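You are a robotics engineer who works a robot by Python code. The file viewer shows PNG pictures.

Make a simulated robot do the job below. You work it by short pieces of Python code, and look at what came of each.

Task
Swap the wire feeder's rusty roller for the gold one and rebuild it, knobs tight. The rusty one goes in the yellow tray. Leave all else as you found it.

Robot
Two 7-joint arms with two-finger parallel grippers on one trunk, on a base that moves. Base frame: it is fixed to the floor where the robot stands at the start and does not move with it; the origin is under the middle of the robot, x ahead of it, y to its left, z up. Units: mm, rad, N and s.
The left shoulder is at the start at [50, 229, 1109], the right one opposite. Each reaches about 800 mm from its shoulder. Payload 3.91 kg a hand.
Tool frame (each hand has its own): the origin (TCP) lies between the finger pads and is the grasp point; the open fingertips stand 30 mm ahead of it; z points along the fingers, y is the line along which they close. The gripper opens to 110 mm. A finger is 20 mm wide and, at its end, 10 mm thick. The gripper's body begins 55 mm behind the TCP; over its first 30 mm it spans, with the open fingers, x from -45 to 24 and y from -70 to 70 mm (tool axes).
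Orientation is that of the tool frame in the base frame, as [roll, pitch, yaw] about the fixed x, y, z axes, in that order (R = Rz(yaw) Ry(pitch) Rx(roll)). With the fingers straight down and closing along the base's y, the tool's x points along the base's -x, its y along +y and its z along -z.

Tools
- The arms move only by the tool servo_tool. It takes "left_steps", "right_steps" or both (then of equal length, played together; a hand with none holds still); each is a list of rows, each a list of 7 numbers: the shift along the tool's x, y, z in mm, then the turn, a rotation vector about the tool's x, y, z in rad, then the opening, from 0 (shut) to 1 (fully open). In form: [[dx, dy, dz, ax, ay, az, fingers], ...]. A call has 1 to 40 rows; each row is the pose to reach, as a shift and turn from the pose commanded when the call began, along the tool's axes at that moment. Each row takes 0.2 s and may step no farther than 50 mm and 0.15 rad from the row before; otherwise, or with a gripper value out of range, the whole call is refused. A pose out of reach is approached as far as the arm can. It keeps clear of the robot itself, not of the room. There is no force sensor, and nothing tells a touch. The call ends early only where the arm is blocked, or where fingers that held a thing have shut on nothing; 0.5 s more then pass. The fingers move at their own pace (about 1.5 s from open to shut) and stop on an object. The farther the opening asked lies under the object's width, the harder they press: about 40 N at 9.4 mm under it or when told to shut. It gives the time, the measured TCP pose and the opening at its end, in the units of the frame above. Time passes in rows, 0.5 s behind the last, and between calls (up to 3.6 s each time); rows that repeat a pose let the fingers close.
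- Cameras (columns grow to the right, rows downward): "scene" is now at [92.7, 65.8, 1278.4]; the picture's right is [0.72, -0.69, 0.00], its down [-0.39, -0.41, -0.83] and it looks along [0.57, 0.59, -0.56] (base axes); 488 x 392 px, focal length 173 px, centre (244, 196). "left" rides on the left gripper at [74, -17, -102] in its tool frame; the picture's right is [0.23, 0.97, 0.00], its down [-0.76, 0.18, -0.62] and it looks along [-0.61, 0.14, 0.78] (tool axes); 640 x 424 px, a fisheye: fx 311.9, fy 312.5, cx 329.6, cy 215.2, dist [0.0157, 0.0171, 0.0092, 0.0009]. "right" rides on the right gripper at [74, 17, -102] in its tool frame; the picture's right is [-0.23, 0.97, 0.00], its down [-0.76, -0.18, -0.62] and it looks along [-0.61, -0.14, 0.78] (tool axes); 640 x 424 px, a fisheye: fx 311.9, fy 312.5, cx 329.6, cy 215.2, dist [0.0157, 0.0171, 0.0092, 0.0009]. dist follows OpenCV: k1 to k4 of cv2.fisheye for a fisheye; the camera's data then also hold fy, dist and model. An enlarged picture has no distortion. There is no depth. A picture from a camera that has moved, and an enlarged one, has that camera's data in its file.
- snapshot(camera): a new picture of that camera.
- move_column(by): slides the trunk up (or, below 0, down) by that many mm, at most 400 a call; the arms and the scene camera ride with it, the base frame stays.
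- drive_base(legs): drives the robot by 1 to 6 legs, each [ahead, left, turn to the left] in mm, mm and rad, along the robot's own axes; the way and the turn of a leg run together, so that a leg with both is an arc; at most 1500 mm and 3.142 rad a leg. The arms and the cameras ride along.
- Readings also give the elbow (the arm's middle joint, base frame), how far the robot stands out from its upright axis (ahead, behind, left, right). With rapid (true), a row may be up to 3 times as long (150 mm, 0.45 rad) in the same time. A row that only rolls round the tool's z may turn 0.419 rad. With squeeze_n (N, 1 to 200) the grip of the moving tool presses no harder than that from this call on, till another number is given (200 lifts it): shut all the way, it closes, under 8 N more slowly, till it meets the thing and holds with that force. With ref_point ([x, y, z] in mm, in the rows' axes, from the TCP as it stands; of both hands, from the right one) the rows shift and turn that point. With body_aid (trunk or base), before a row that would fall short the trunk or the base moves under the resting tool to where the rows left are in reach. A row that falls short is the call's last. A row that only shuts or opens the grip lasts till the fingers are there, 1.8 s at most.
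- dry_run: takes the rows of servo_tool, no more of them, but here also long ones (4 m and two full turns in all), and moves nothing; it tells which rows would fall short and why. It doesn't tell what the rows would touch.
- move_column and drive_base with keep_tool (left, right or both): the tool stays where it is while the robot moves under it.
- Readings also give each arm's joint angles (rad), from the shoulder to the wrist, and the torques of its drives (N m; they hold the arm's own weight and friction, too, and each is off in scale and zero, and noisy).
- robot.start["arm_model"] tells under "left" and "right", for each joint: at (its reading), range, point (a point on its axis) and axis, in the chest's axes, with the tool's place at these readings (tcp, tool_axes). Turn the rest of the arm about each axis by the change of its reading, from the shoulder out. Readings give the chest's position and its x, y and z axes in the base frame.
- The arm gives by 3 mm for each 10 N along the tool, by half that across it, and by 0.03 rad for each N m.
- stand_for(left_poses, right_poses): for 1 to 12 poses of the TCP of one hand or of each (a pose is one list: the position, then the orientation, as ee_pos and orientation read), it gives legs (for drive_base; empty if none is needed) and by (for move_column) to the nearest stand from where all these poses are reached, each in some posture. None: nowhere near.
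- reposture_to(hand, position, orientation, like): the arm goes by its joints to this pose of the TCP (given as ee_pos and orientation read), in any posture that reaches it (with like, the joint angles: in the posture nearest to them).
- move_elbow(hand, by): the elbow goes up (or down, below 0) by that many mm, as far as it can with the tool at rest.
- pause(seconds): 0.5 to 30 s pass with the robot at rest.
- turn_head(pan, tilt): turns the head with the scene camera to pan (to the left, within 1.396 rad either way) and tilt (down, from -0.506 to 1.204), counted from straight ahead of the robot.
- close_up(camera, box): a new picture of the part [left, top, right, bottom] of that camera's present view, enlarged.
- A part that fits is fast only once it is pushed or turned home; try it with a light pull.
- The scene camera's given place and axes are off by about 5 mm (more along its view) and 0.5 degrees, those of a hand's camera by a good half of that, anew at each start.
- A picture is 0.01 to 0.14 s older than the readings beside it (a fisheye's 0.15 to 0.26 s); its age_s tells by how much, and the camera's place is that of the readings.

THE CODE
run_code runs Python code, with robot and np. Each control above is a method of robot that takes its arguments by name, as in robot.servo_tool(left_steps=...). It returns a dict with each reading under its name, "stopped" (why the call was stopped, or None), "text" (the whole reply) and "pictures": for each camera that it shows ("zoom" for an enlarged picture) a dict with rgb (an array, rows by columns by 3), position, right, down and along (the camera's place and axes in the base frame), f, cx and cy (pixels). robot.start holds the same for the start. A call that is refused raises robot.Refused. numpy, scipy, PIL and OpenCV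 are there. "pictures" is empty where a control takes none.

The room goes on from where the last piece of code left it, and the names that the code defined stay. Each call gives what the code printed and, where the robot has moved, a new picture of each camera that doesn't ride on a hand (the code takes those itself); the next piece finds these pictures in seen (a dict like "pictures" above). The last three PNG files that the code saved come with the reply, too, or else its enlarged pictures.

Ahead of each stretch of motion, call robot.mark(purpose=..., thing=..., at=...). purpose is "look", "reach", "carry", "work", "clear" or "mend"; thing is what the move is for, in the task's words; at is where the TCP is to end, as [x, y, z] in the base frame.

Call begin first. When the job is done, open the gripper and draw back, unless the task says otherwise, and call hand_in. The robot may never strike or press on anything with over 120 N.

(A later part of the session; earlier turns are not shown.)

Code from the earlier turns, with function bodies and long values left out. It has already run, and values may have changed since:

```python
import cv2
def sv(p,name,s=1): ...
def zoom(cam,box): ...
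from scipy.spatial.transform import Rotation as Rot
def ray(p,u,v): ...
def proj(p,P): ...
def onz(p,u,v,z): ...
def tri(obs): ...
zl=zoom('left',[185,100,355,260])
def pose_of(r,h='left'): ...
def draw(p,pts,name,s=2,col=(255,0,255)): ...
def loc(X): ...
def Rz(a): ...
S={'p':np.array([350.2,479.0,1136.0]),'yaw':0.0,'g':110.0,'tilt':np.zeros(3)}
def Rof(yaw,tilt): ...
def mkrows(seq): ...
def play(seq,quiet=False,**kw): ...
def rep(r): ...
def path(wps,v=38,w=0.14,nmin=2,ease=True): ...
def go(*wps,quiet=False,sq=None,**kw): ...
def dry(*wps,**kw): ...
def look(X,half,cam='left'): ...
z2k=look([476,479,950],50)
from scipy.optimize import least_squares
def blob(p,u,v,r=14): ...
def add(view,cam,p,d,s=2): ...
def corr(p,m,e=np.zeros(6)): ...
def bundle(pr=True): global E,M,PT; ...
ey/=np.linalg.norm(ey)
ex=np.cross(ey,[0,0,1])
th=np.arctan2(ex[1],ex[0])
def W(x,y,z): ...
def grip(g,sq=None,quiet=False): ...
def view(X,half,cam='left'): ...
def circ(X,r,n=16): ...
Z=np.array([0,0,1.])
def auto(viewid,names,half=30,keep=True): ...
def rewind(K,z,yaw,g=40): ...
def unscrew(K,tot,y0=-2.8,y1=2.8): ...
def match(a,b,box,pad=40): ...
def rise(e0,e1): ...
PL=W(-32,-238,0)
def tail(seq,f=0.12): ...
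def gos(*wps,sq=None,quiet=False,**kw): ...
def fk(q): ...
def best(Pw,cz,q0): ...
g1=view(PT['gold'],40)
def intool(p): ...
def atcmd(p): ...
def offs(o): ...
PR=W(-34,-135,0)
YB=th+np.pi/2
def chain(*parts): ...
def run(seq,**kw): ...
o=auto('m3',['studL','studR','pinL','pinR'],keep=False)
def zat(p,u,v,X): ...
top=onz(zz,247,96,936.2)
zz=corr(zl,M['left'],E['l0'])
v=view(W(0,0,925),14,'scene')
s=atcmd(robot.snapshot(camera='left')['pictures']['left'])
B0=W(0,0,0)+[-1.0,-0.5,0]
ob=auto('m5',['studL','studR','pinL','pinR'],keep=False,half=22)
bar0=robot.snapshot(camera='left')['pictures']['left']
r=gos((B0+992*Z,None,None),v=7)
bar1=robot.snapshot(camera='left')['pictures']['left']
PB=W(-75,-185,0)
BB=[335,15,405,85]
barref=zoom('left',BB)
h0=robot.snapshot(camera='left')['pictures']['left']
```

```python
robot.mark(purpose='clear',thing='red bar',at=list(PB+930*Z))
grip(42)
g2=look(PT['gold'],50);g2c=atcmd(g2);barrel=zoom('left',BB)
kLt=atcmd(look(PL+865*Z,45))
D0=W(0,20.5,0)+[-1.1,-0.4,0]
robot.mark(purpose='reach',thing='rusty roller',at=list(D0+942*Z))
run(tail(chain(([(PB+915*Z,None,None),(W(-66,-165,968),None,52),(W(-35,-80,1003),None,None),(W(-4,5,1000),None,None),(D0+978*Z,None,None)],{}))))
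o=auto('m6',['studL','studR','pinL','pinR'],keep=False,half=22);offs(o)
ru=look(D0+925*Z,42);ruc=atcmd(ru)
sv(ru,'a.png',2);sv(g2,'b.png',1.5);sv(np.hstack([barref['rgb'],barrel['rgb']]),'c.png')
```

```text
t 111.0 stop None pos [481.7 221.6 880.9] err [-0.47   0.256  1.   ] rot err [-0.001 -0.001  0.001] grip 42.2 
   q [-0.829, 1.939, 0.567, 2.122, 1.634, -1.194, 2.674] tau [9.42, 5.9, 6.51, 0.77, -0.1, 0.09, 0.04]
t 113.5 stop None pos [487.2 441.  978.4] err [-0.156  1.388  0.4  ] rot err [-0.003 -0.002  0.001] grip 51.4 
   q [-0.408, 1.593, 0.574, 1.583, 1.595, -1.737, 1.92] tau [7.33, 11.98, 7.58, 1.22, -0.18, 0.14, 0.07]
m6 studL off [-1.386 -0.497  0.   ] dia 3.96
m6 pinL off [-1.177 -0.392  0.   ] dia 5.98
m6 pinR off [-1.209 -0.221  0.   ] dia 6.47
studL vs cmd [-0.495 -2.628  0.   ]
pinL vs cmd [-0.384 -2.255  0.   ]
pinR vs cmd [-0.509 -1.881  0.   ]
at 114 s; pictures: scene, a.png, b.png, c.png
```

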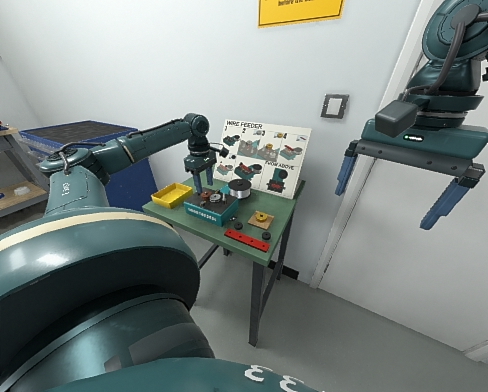

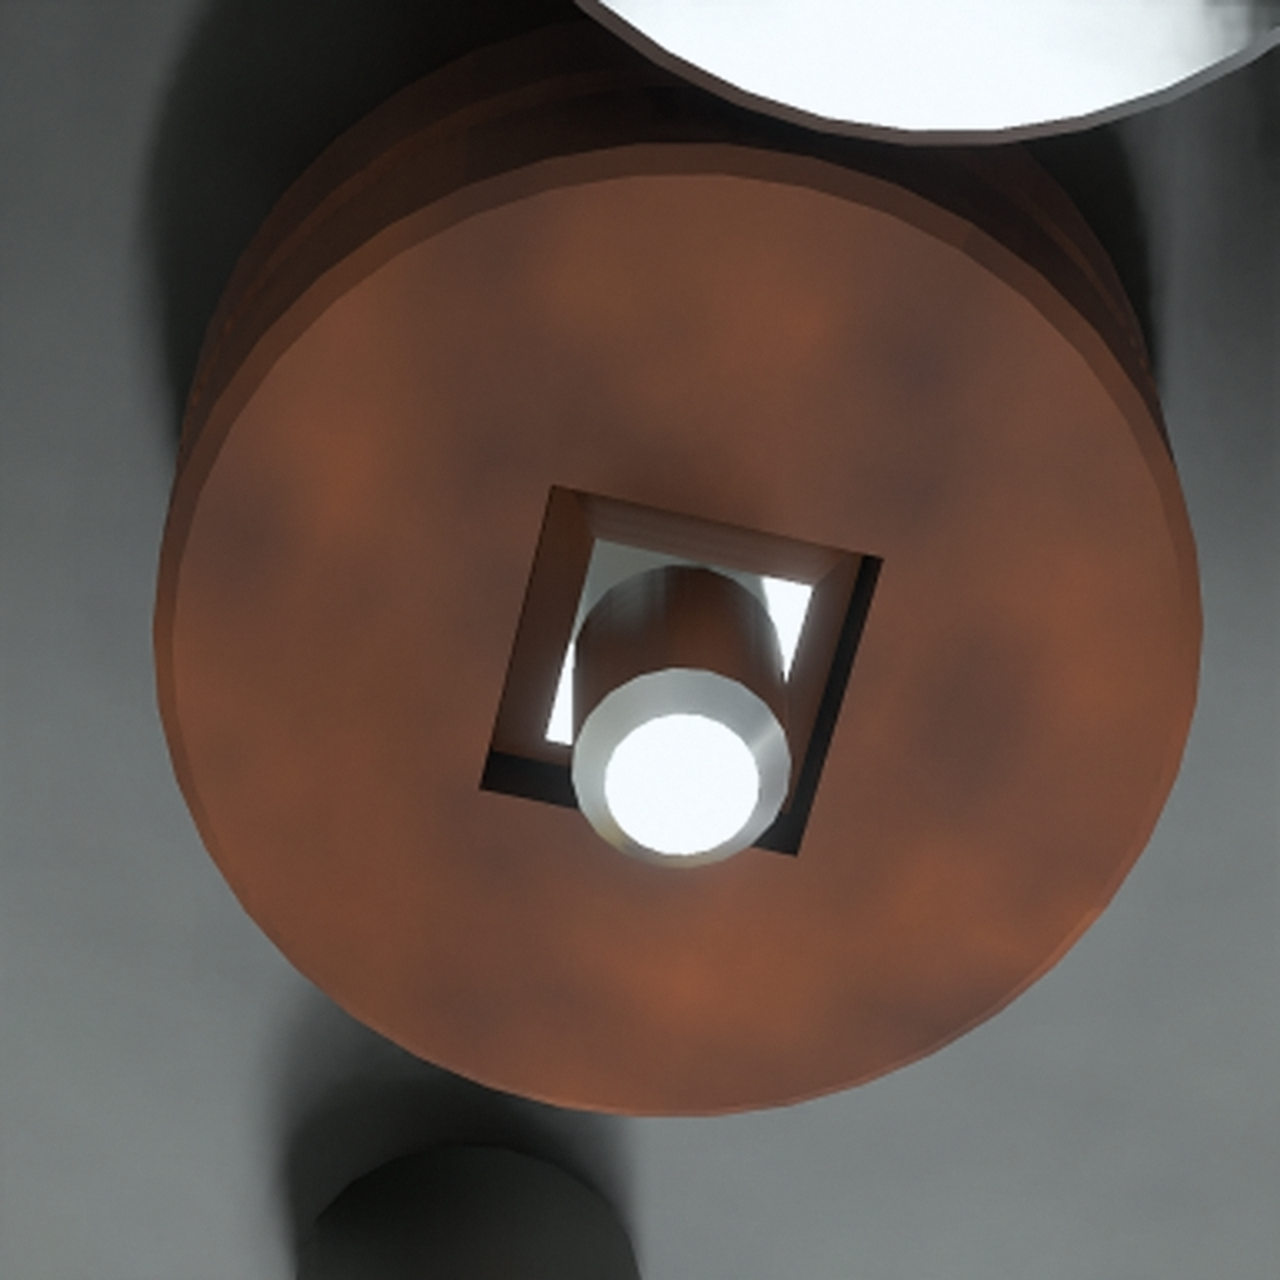

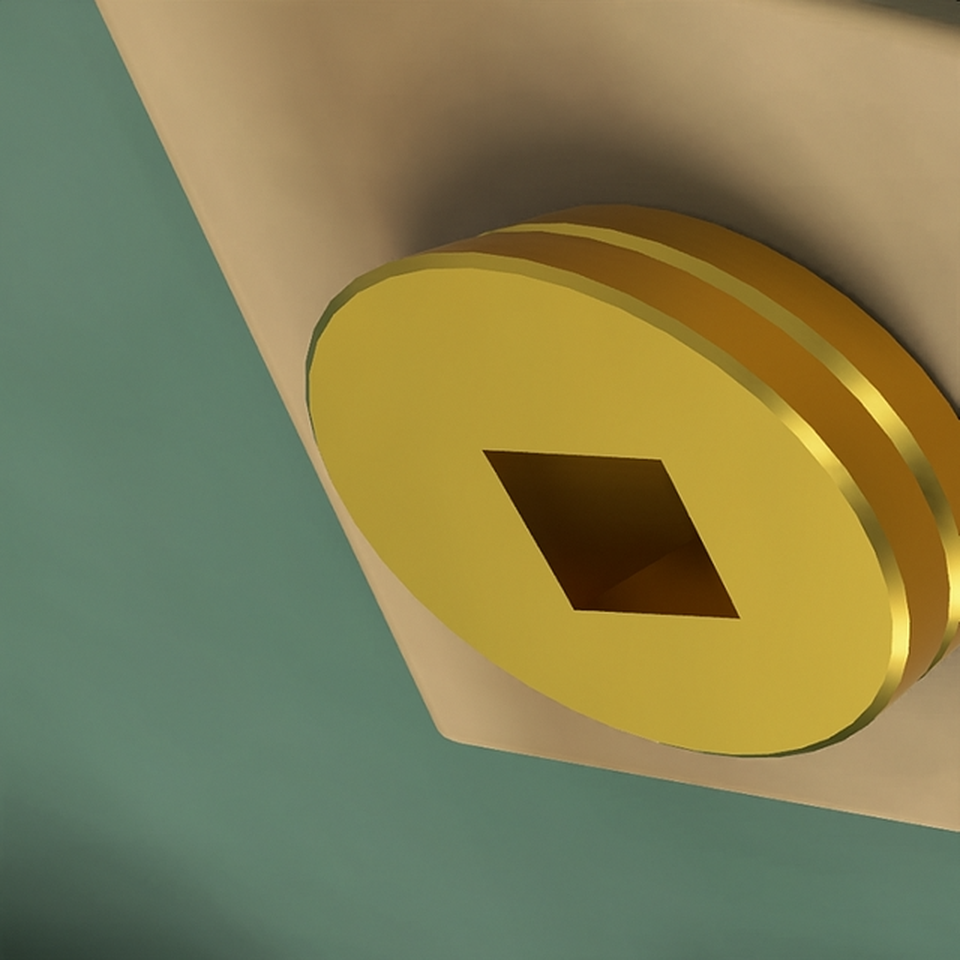

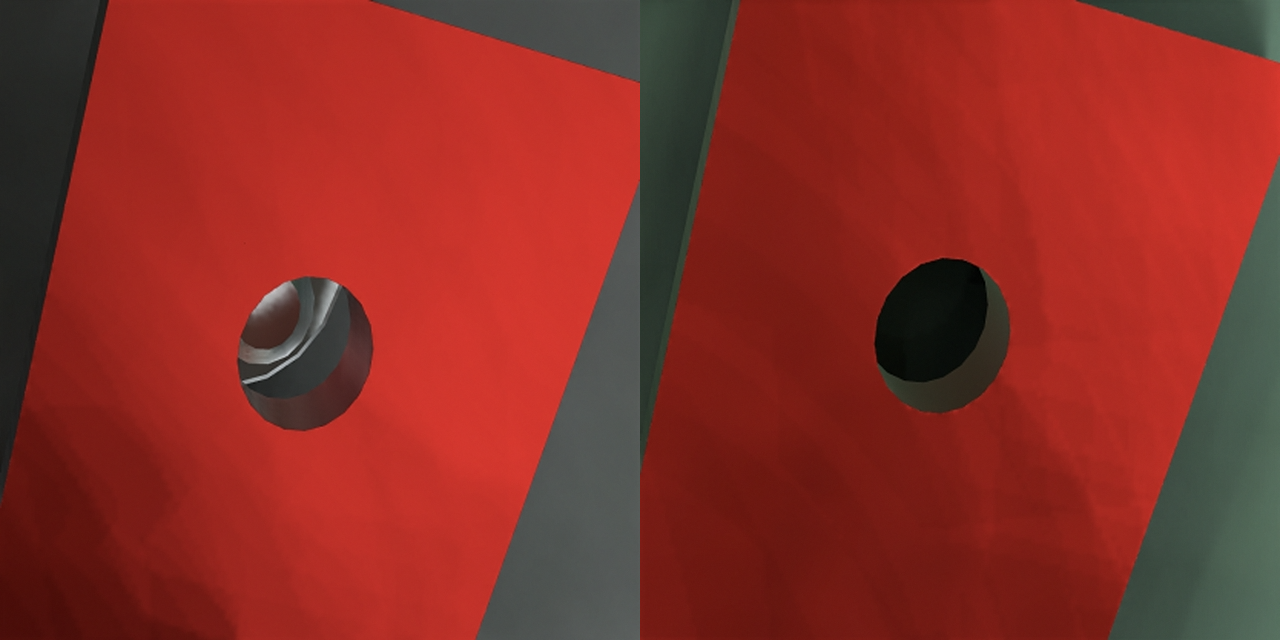

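```python
def square(p,uv,z):
    G=np.array([onz(p,*u,z) for u in uv]);d=np.roll(G,-1,0)-G
    an=np.angle(np.mean(np.exp(4j*np.arctan2(d[:,1],d[:,0]))))/4
    print('centre',G.mean(0),'sides',np.linalg.norm(d,axis=1),'angle',np.degrees(an));return G.mean(0),an
square(ruc,np.array([(553,485),(884,558),(797,857),(480,789)])/2,925);print(np.degrees(th))
Gc,Ga=square(g2c,np.array([(482,450),(661,461),(740,619),(573,610)])/1.5,875.2)
print(tri([(g2c,617/1.5,537/1.5),(g1,284,370)]))
gos((D0+[0.3,-1.0,0]+942*Z,None,None),v=16)
offs(auto('m7',['pinL','pinR'],keep=False,half=22))
grip(0)
offs(auto('m8',['pinL','pinR'],keep=False,half=22))
RB=[278,115,388,225];ru0=zoom('left',RB);ruS=dict(S)
assert 36<S['r']['left_grip_width']<42
TR=W(-4,202,0)
robot.mark(purpose='carry',thing='rusty roller',at=list(TR+885*Z))
r=go((S['p']+8*Z,None,None),v=5);assert r['left_ee_pos'][2]>947.5
gos((S['p']+26*Z,None,None),v=9)
ru1=zoom('left',RB);sv(np.hstack([ru0['rgb'],ru1['rgb']]),'a.png');sv(view(W(0,10,935),18,'scene'),'b.png',2)
```

```text
centre [487.84  438.182 925.   ] sides [12.579 12.696 12.591 12.639] angle 18.572404974591297
18.403709876121695
centre [588.102 250.094 875.2  ] sides [12.751 12.68  12.82  12.733] angle 28.244987619496015
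(array([588.797, 250.382, 874.651]), [0.43, 0.43])
t 114.7 stop None pos [486.9 437.  943.1] err [-0.756 -1.612  1.1  ] rot err [-0.001 -0.001  0.001] grip 51.4 
   q [-0.447, 1.573, 0.52, 1.607, 1.574, -1.644, 1.932] tau [7.99, 11.82, 7.78, 1.24, -0.14, 0.03, 0.03]
m7 pinL off [-1.107 -1.873  0.   ] dia 5.57
pinL vs cmd [-1.81  -1.115  0.   ]
t 115.5 stop None pos [486.9 436.9 943.3] err [-0.756 -1.712  1.3  ] rot err [-0.001 -0.001  0.001] grip 38.8 
   q [-0.447, 1.571, 0.52, 1.607, 1.574, -1.644, 1.932] tau [7.56, 11.7, 7.81, 0.87, -0.08, 0.11, 0.02]
m8 pinL off [-0.787 -0.705  0.   ] dia 5.62
pinL vs cmd [-1.449 -0.059  0.   ]
t 116.4 stop None pos [488.2 438.2 951.7] err [ 0.544 -0.412  1.7  ] rot err [-0.001 -0.001  0.001] grip 38.8 
   q [-0.433, 1.574, 0.531, 1.604, 1.578, -1.667, 1.932] tau [8.02, 12.65, 8.27, 0.96, -0.1, 0.03, -0.02]
t 117.4 stop None pos [487.5 435.8 977.3] err [-0.156 -2.812  1.3  ] rot err [-0.001 -0.001  0.001] grip 38.8 
   q [-0.396, 1.595, 0.553, 1.593, 1.597, -1.728, 1.93] tau [7.54, 13.32, 7.88, 0.73, -0.04, 0.11, 0.0]
at 117 s; pictures: scene, a.png, b.png
```

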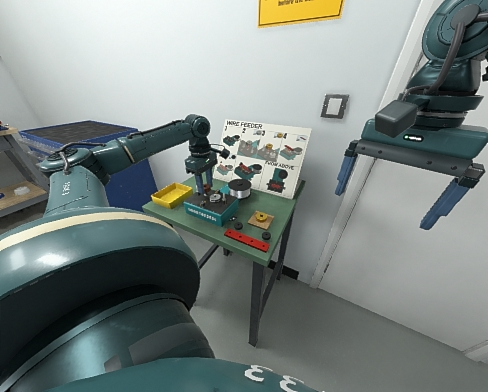

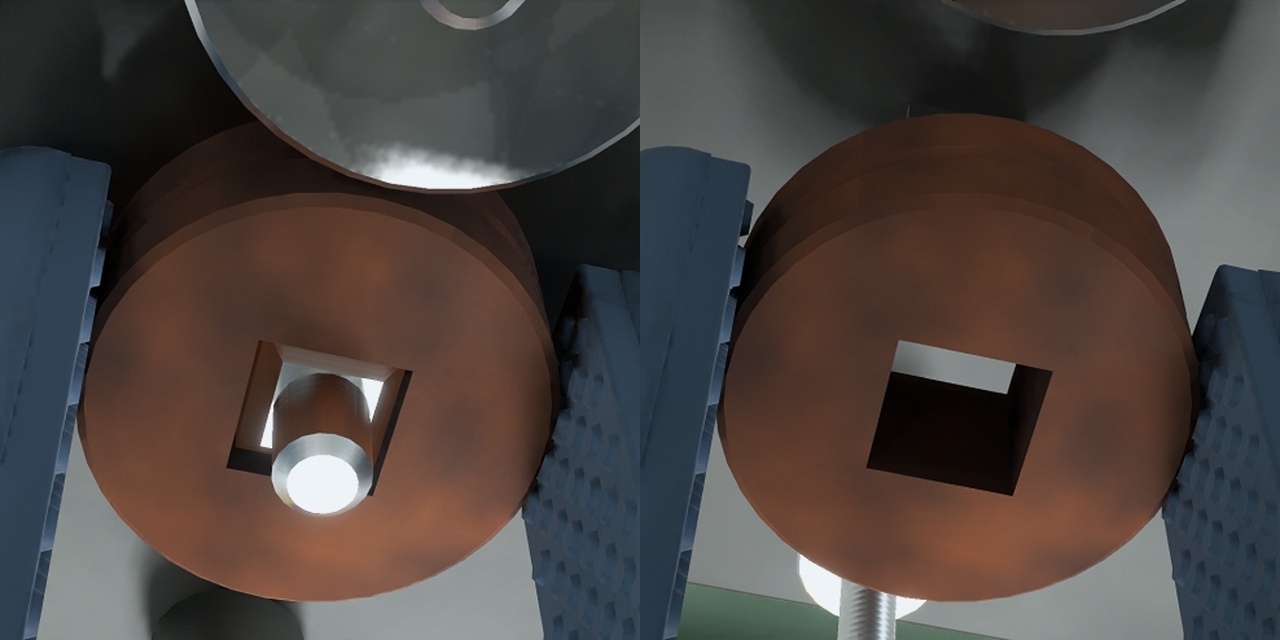

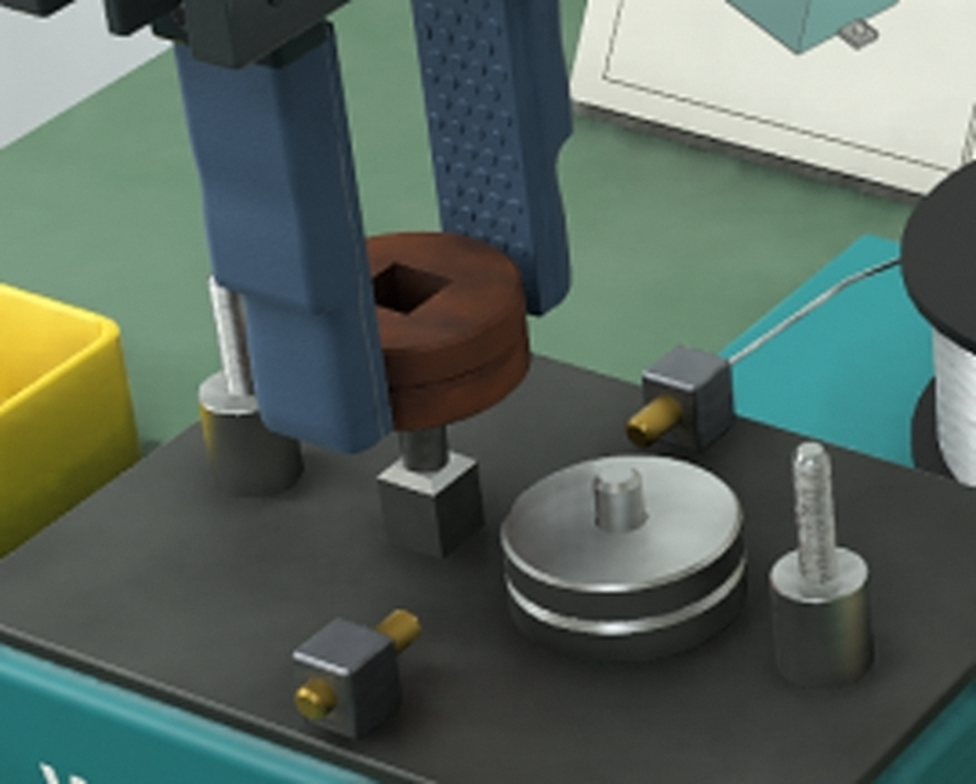

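```python
run(chain(([(W(0,22,998),None,None),(W(0,55,1008),None,None),(W(-3,160,995),None,None),(TR+950*Z,None,None),(TR+899*Z,None,None)],{}),([(TR+885*Z,None,None)],dict(v=6))))
h0=zoom('left',RB)
sv(robot.snapshot(camera='left')['pictures']['left'],'a.png',1.5);sv(view(TR+880*Z,30,'scene'),'b.png',2)
```

```text
t 120.4 stop None pos [427.  609.6 886.8] err [-0.359 -1.367  1.8  ] rot err [-0.001 -0.001  0.001] grip 38.8 
   q [-0.489, 1.59, 0.328, 0.979, 1.674, -1.449, 1.306] tau [5.4, 14.42, 5.86, 1.09, 0.14, 0.18, 0.07]
at 120 s; pictures: scene, a.png, b.png
```

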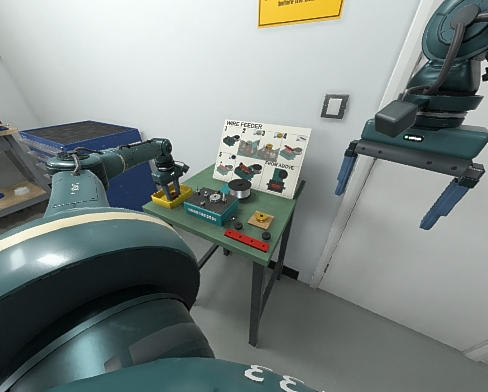

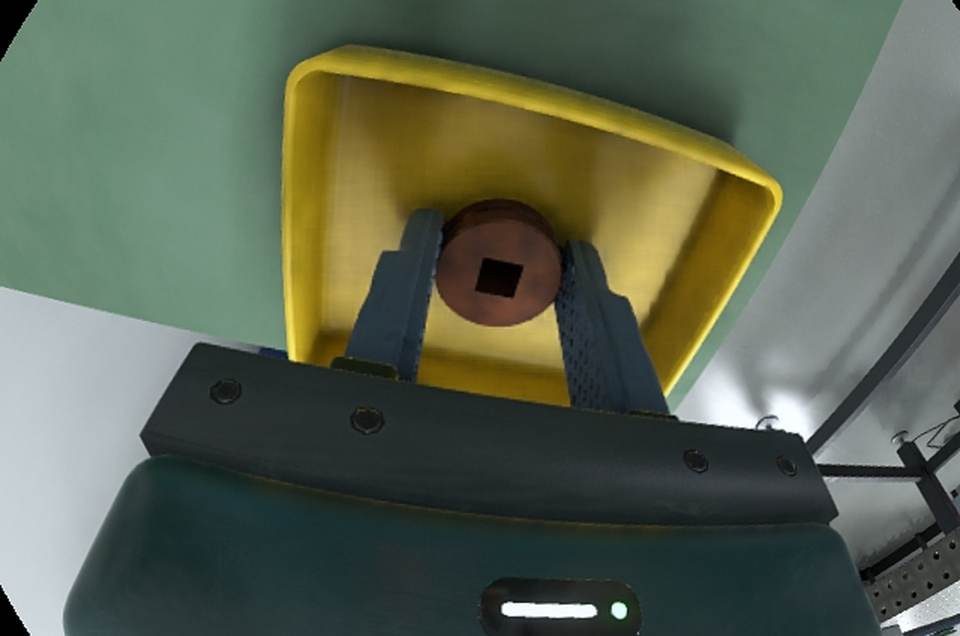

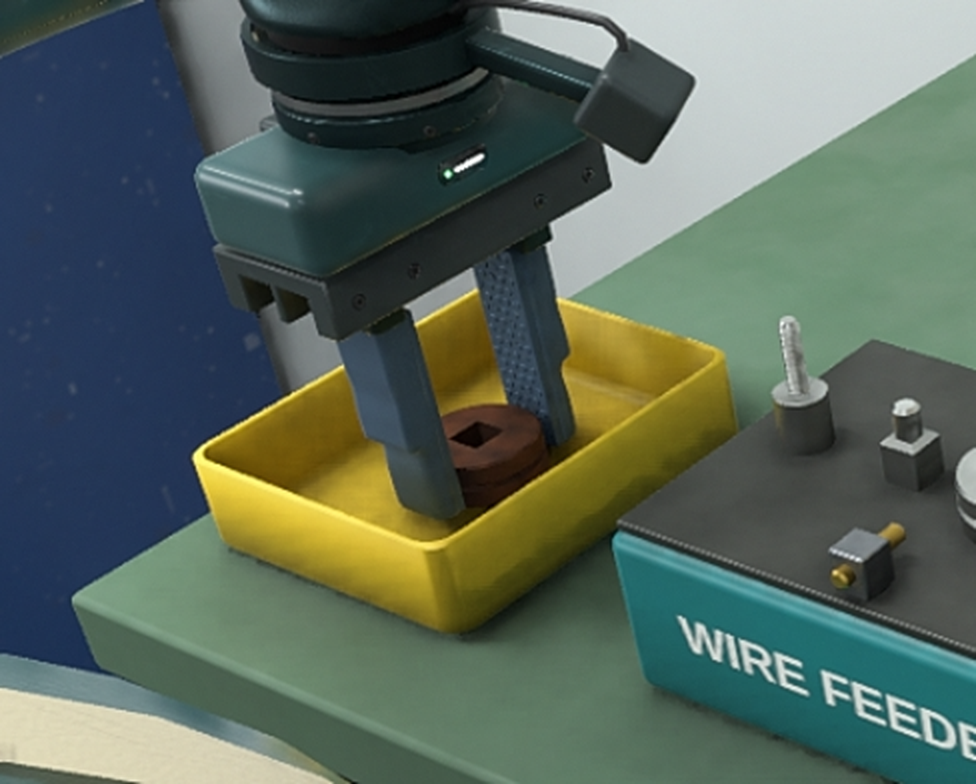

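```python
robot.mark(purpose='clear',thing='rusty roller',at=list(TR+950*Z))
grip(54);h1=zoom('left',RB);print(match(h0['rgb'],h1['rgb'],(200,310,440,520)))
G0=np.array([588.5,250.3,0]);YG=YB+np.radians(28.4-18.5)
robot.mark(purpose='reach',thing='gold roller',at=list(G0+893*Z))
run(tail(chain(([(TR+940*Z,None,None),(W(-2,165,990),None,None),(W(5,90,1008),YB+0.04,None),(W(22,-80,1005),YB+0.12,None),(W(34,-165,975),YG,None),(G0+925*Z,None,None)],dict(v=42)))))
g3=atcmd(look(G0+875*Z,48));sv(g3,'a.png',2)
```

```text
t 120.9 stop None pos [426.3 610.7 883.9] err [-1.059 -0.267 -1.1  ] rot err [-0.001 -0.001  0.001] grip 53.9 
   q [-0.492, 1.59, 0.325, 0.981, 1.679, -1.442, 1.307] tau [6.12, 14.26, 6.35, 0.33, -0.15, 0.05, 0.01]
[ 0.995 14.909  0.994]
t 124.4 stop None pos [588.3 249.4 924.6] err [-0.2 -0.9 -0.4] rot err [-0.001  0.    -0.001] grip 53.9 
   q [-0.867, 2.224, 0.59, 1.663, 1.97, -1.176, 2.522] tau [12.81, 5.1, 6.61, -0.91, -0.16, 0.14, -0.03]
at 124 s; pictures: scene, a.png
```

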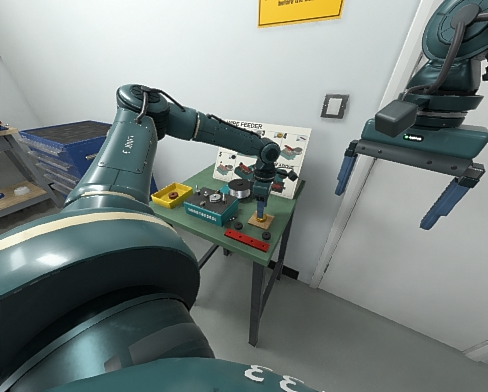

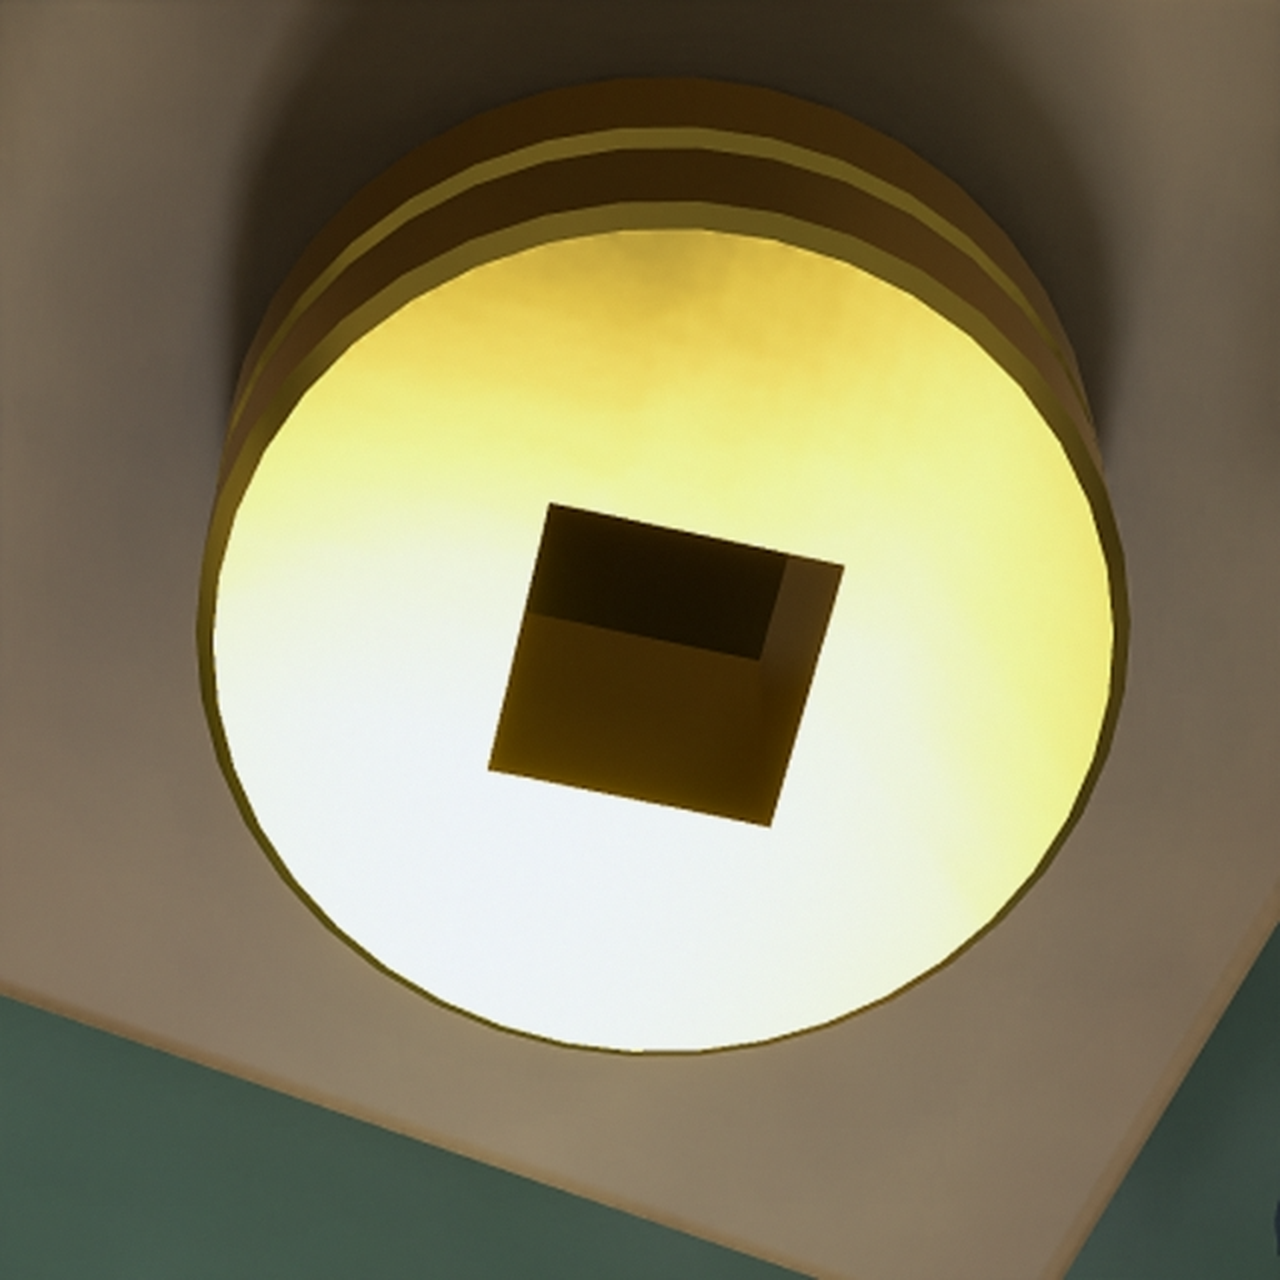

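```python
Gc,Ga=square(g3,np.array([(549,502),(845,566),(771,828),(487,770)])/2,875)
print('rusty in tool');square(intool(ru0),[(259,340),(412,371),(373,496),(226,468)],18.2)
assert np.linalg.norm((Gc-G0)[:2])<3
G1=Gc*[1,1,0]
gos((G1+892.7*Z,None,50),v=16)
h0=zoom('left',RB)
grip(0);go0=zoom('left',RB)
sv(np.hstack([h0['rgb'],go0['rgb']]),'a.png')
```

```text
centre [588.301 250.71  875.   ] sides [12.709 12.716 12.736 12.739] angle 28.574441004401635
rusty in tool
centre [-2.812  0.253 18.2  ] sides [12.727 12.84  12.868 12.854] angle -0.03793654300386902
t 125.5 stop None pos [588.  250.9 893.4] err [-0.301  0.19   0.7  ] rot err [-0.001  0.    -0.001] grip 50.7 
   q [-0.935, 2.231, 0.574, 1.662, 1.944, -1.1, 2.529] tau [12.49, 5.34, 6.58, -1.12, -0.1, 0.16, -0.01]
t 126.3 stop None pos [588.  250.9 893.5] err [-0.301  0.19   0.8  ] rot err [-0.001  0.    -0.001] grip 38.8 
   q [-0.935, 2.231, 0.572, 1.662, 1.943, -1.1, 2.531] tau [12.94, 4.78, 6.42, -0.82, -0.04, 0.1, 0.04]
at 126 s; pictures: scene, a.png
```

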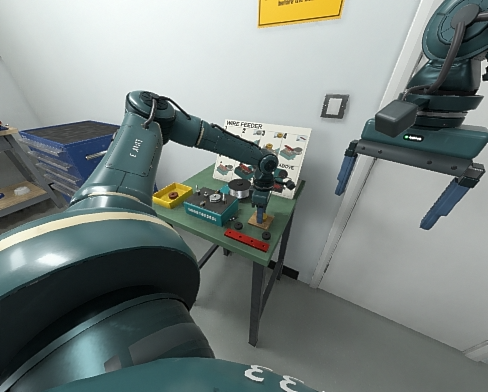

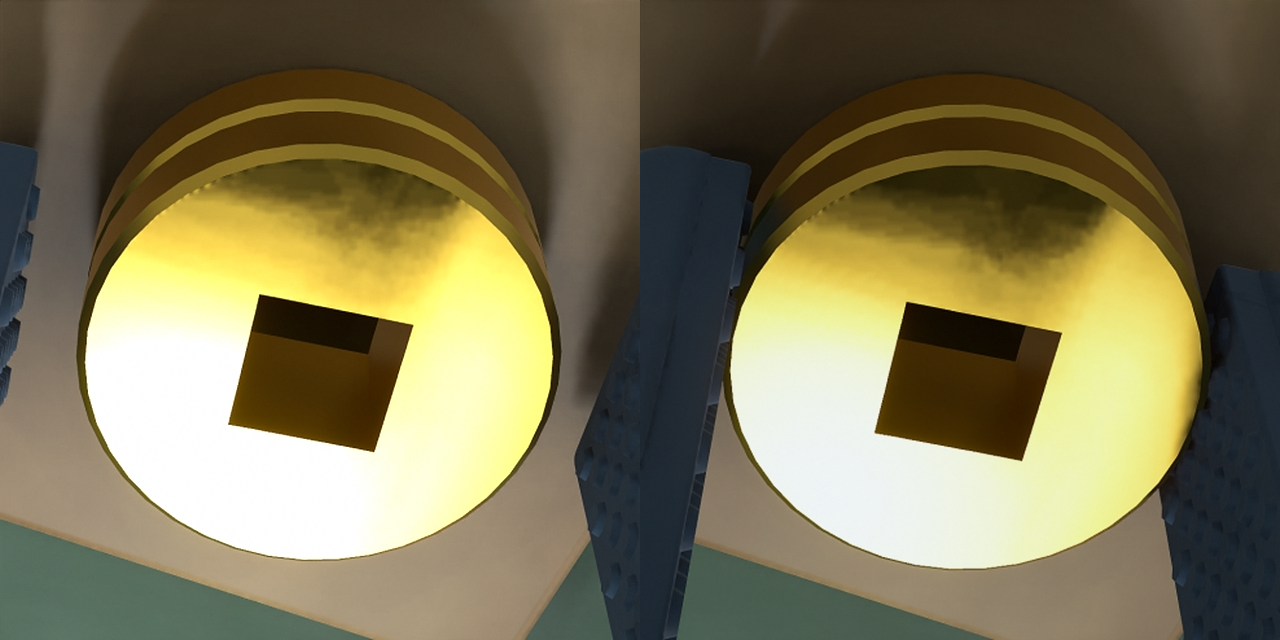

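```python
gt,ga=square(intool(go0),[(267,302),(422,333),(382,461),(235,432)],18.2)
Dp=W(0,20.5,0)
robot.mark(purpose='carry',thing='gold roller',at=list(Dp+942*Z))
D1=Dp+[-1.2,-0.4,0]-(Rof(YB,np.zeros(3))@gt)*[1,1,0];print(D1,ruS['p'])
run(tail(chain(([(G1+940*Z,None,None),(W(33,-165,985),None,None),(W(20,-95,1008),YB+0.1,None),(W(4,-10,1005),YB,None),(D1+990*Z,None,None)],{}),([(D1+973*Z,None,None)],dict(v=9)))))
def pnp(o):
    Rc=Rof(S['yaw'],S['tilt'])
    def cam(z,x):
        q=intool(z);Rm=Rot.from_rotvec(x[3:]).as_matrix()@Rc
        for k in ('right','down','along'): q[k]=Rm@q[k]
        q['position']=S['p']+x[:3]+Rm@q['position'];return q
    def res(x):
        r=[]
        for n,(z,b) in o.items():
            r+=list((onz(cam(z,x),b[0],b[1],PT[n][2])-PT[n])[:2]/0.07)
        return np.r_[r,x[:3]/[3,3,1.5],x[3:]/[.003,.003,.02]]
    x=least_squares(res,np.zeros(6),x_scale=[1,1,1,.01,.01,.01]).x
    print('true - cmd',x[:3],x[3:]*1000,'res',res(x)[:-6]*0.07)
    return S['p']+x[:3],Rot.from_rotvec(x[3:]).as_matrix()@Rc,lambda z:cam(z,x)
o=auto('n1',['studR','pinR','studL'],keep=False,half=22);offs(o)
pt_,Rt_,cam_=pnp(o)
go1=zoom('left',RB);print(match(go0['rgb'],go1['rgb'],(220,285,440,480)))
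print('gold centre',loc(pt_+Rt_@gt))
draw(cam_(robot.snapshot(camera='left')['pictures']['left']),PT.values(),'a.png');sv(go1,'b.png');sv(view(W(0,10,935),18,'scene'),'c.png',2)
```

```text
centre [ 0.834  0.134 18.2  ] sides [12.681 12.746 12.692 12.625] angle -0.18512279763391556
[487.119 440.446   0.   ] [487.656 438.612 942.   ]
t 129.1 stop None pos [486.6 440.  973.9] err [-0.519 -0.446  0.9  ] rot err [0.    0.002 0.003] grip 38.8 
   q [-0.267, 1.597, 0.414, 1.588, 1.599, -1.721, 1.92] tau [7.74, 13.07, 7.77, 0.59, -0.15, 0.2, -0.03]
n1 studL off [-2.534 -1.242  0.   ] dia 3.89
studL vs cmd [-0.309 -3.219  0.   ]
true - cmd [0.454 2.787 0.504] [ 0.13   0.014 -2.125] res [-0.    -0.002]
[-0.353  0.982  0.904]
gold centre [  0.044  23.003 955.304]
at 129 s; pictures: scene, a.png, b.png, c.png
```

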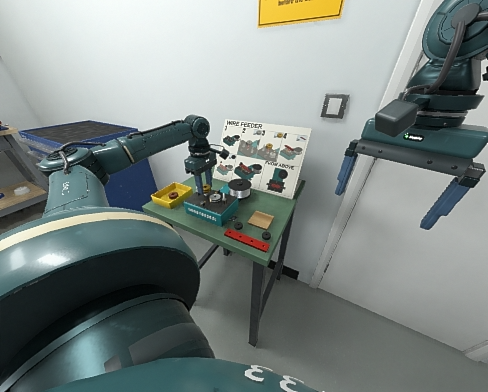

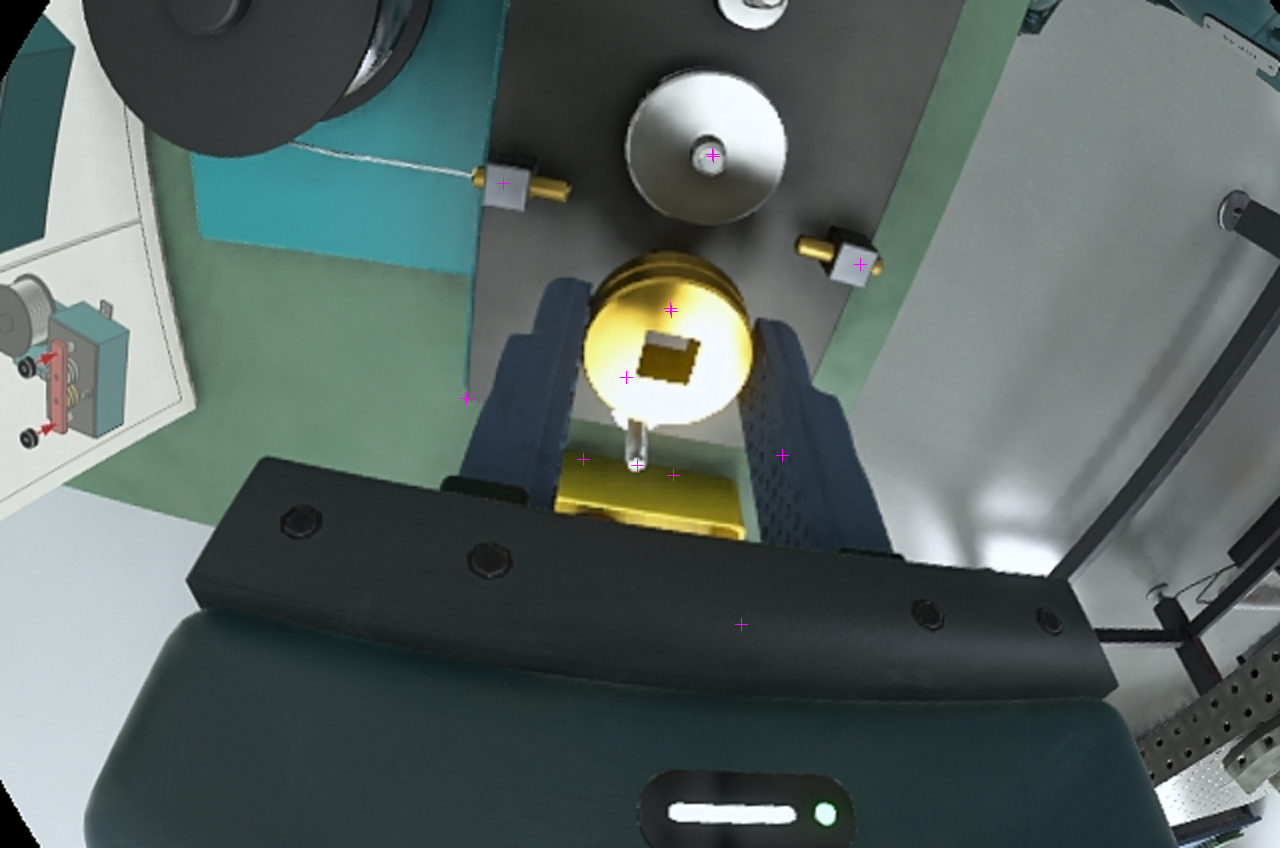

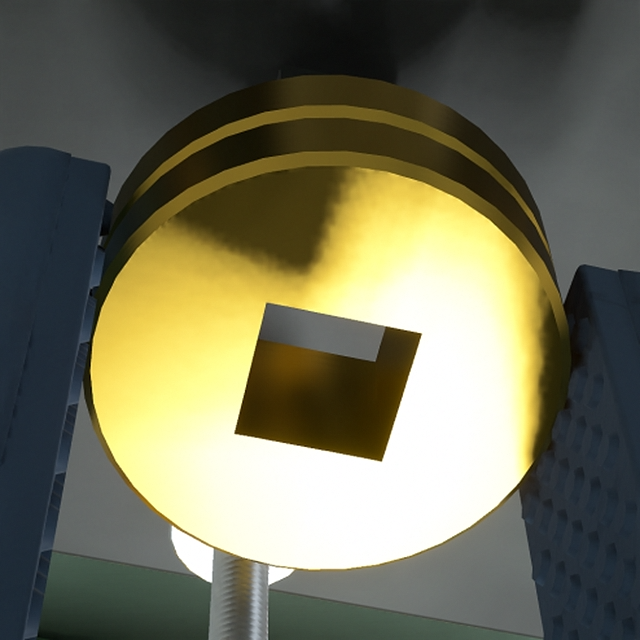

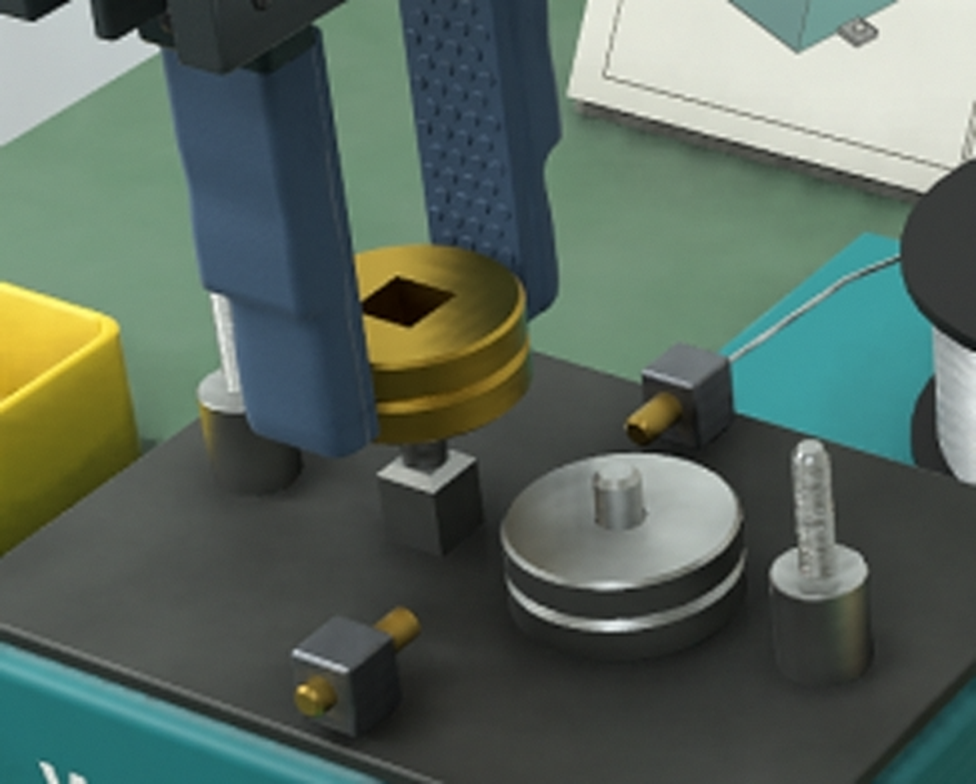

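```python
def quad(n,half=22):
    z=look(PT[n],half);zc=atcmd(z);q=proj(zc,PT[n]);im=z['rgb'][:,:,2].astype(float)
    c=np.median(im[int(q[1])-15:int(q[1])+15,int(q[0])-15:int(q[0])+15])
    m=cv2.morphologyEx((im>0.8*c).astype(np.uint8),cv2.MORPH_OPEN,np.ones((9,9),np.uint8))
    n_,lab,st,ce=cv2.connectedComponentsWithStats(m);k=lab[int(q[1]),int(q[0])]
    cn=max(cv2.findContours((lab==k).astype(np.uint8),cv2.RETR_EXTERNAL,cv2.CHAIN_APPROX_NONE)[0],key=len)[::4,0]+.5
    X=np.array([loc(onz(zc,u,v,PT[n][2])) for u,v in cn]);a,b=np.percentile(X,[12,88],axis=0)
    print(n,'size',(b-a)[:2]);cc=(a+b)/2
    return (z,proj(zc,W(*cc)))
for n in ('guideF','guideB'): print(n,loc(PT[n]))
PT['guideF']=W(-48.2,0.15,923.0);PT['guideB']=W(48.2,0.15,923.0)
for n in ('guideF','guideB'): o[n]=quad(n)
pt_,Rt_,cam_=pnp(o);print('gold centre',loc(pt_+Rt_@gt))
zp=cam_(look(PT['pinR'],48));draw(zp,circ(PT['pinR'],2.8,12)+circ(W(0,-20.5,925),19,24),'a.png')
draw(cam_(look(PT['plateBL'],25)),[PT['plateBL']],'b.png',1);
```

```text
guideF [-48.293   0.282 923.223]
guideB [ 48.121   0.132 922.701]
guideF size [10.14  10.387]
guideB size [10.321 10.254]
true - cmd [1.706 0.587 3.481] [-2.486  1.036 -1.494] res [-0.031  0.021  0.049  0.015 -0.019 -0.036]
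gold centre [  0.506  20.481 958.283]
at 129 s; pictures: a.png, b.png
```

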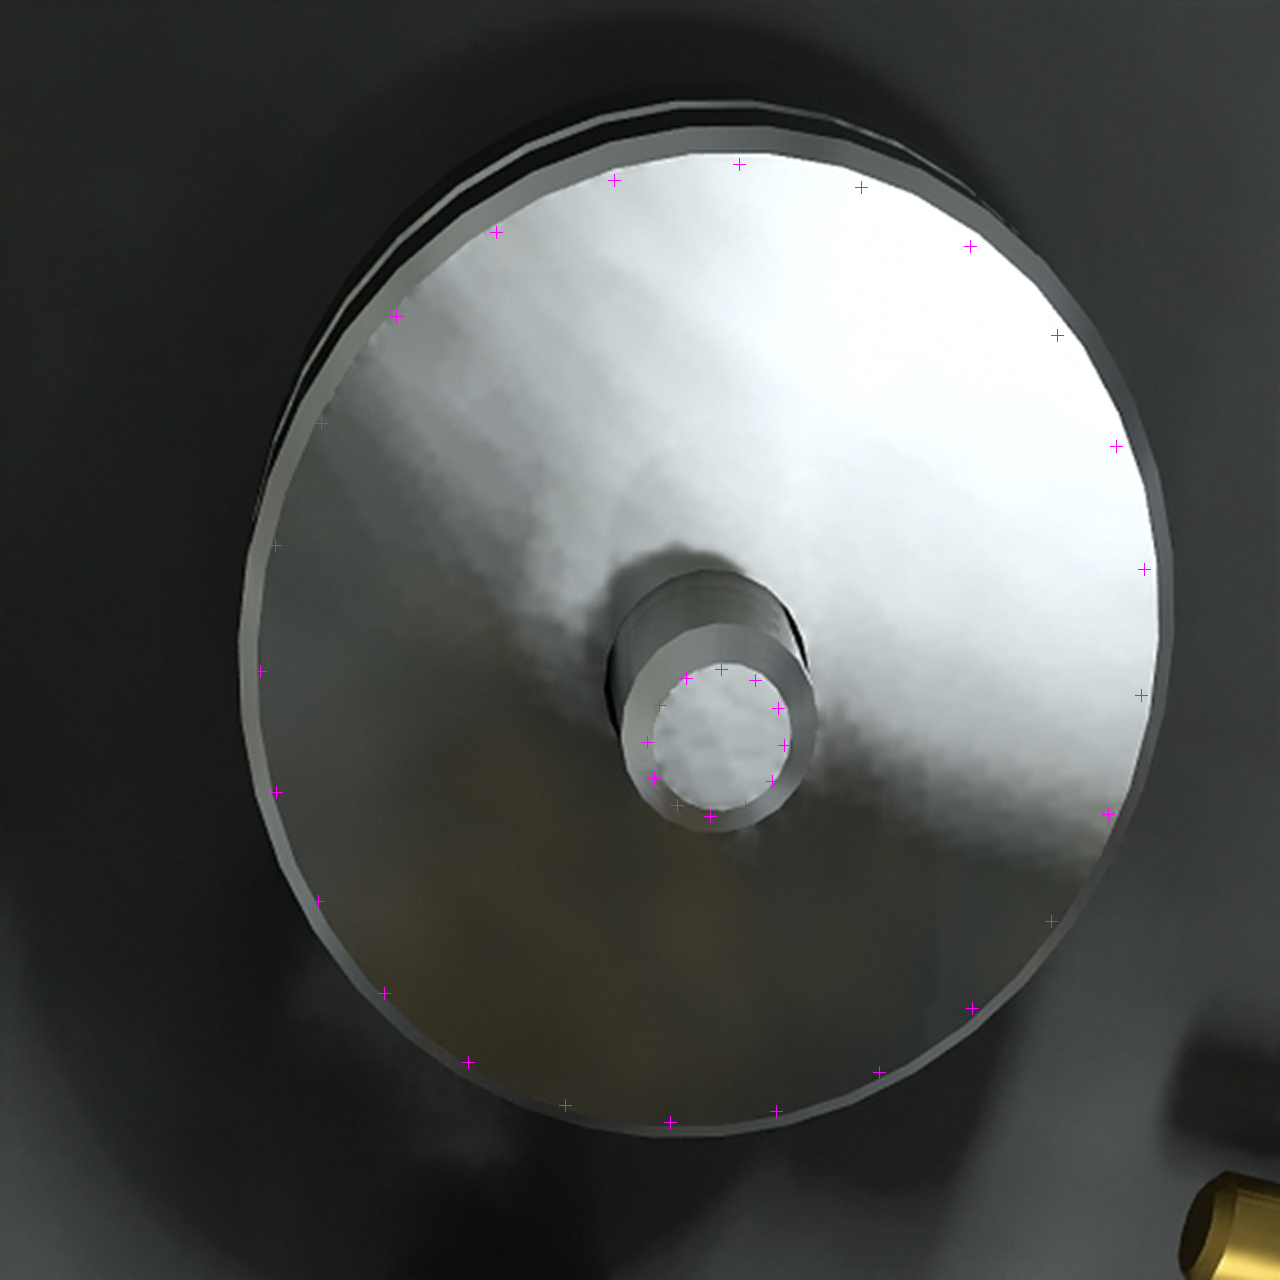

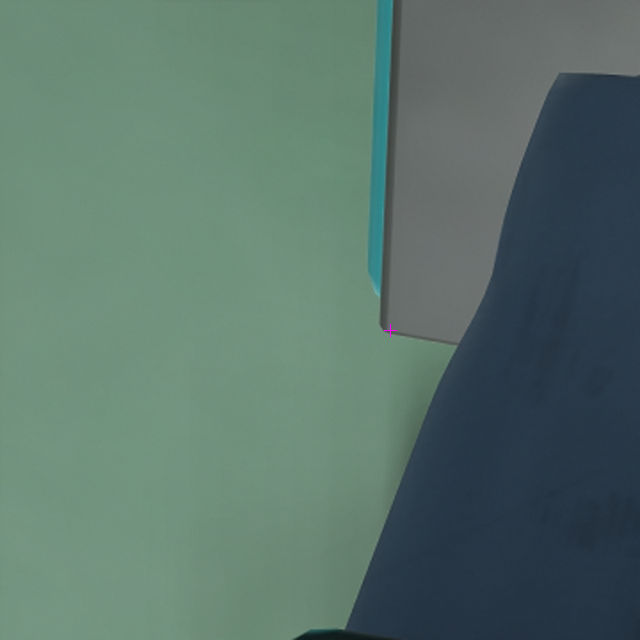

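```python
D2=D1-0.6*ex-0.2*ey
r=gos((D2+966*Z,YB-0.001,None),(D2+950*Z,None,None),v=5)
print(r['left_ee_pos'][2])
if r['left_ee_pos'][2]<953.2:
    r=gos((D2+940.3*Z,None,None),v=4)
go2=zoom('left',RB);print(match(go0['rgb'],go2['rgb'],(60,200,160,480)))
sv(go2,'a.png',1.5);sv(view(W(0,10,925),15,'scene'),'c.png',2)
```

```text
t 130.6 stop None pos [486.5 440.  950.3] err [-0.113 -0.067  0.3  ] rot err [0.    0.002 0.004] grip 38.8 
   q [-0.286, 1.573, 0.384, 1.599, 1.574, -1.672, 1.922] tau [7.35, 13.15, 7.9, 1.21, -0.06, 0.06, 0.07]
950.3
t 131.7 stop None pos [487.1 440.2 944.4] err [0.487 0.133 4.1  ] rot err [0.004 0.001 0.003] grip 38.8 
   q [-0.293, 1.569, 0.374, 1.604, 1.569, -1.653, 1.923] tau [6.93, 11.08, 6.87, 2.29, 0.59, 0.39, 0.03]
[0.068 1.119 0.939]
at 132 s; pictures: scene, a.png, c.png
```

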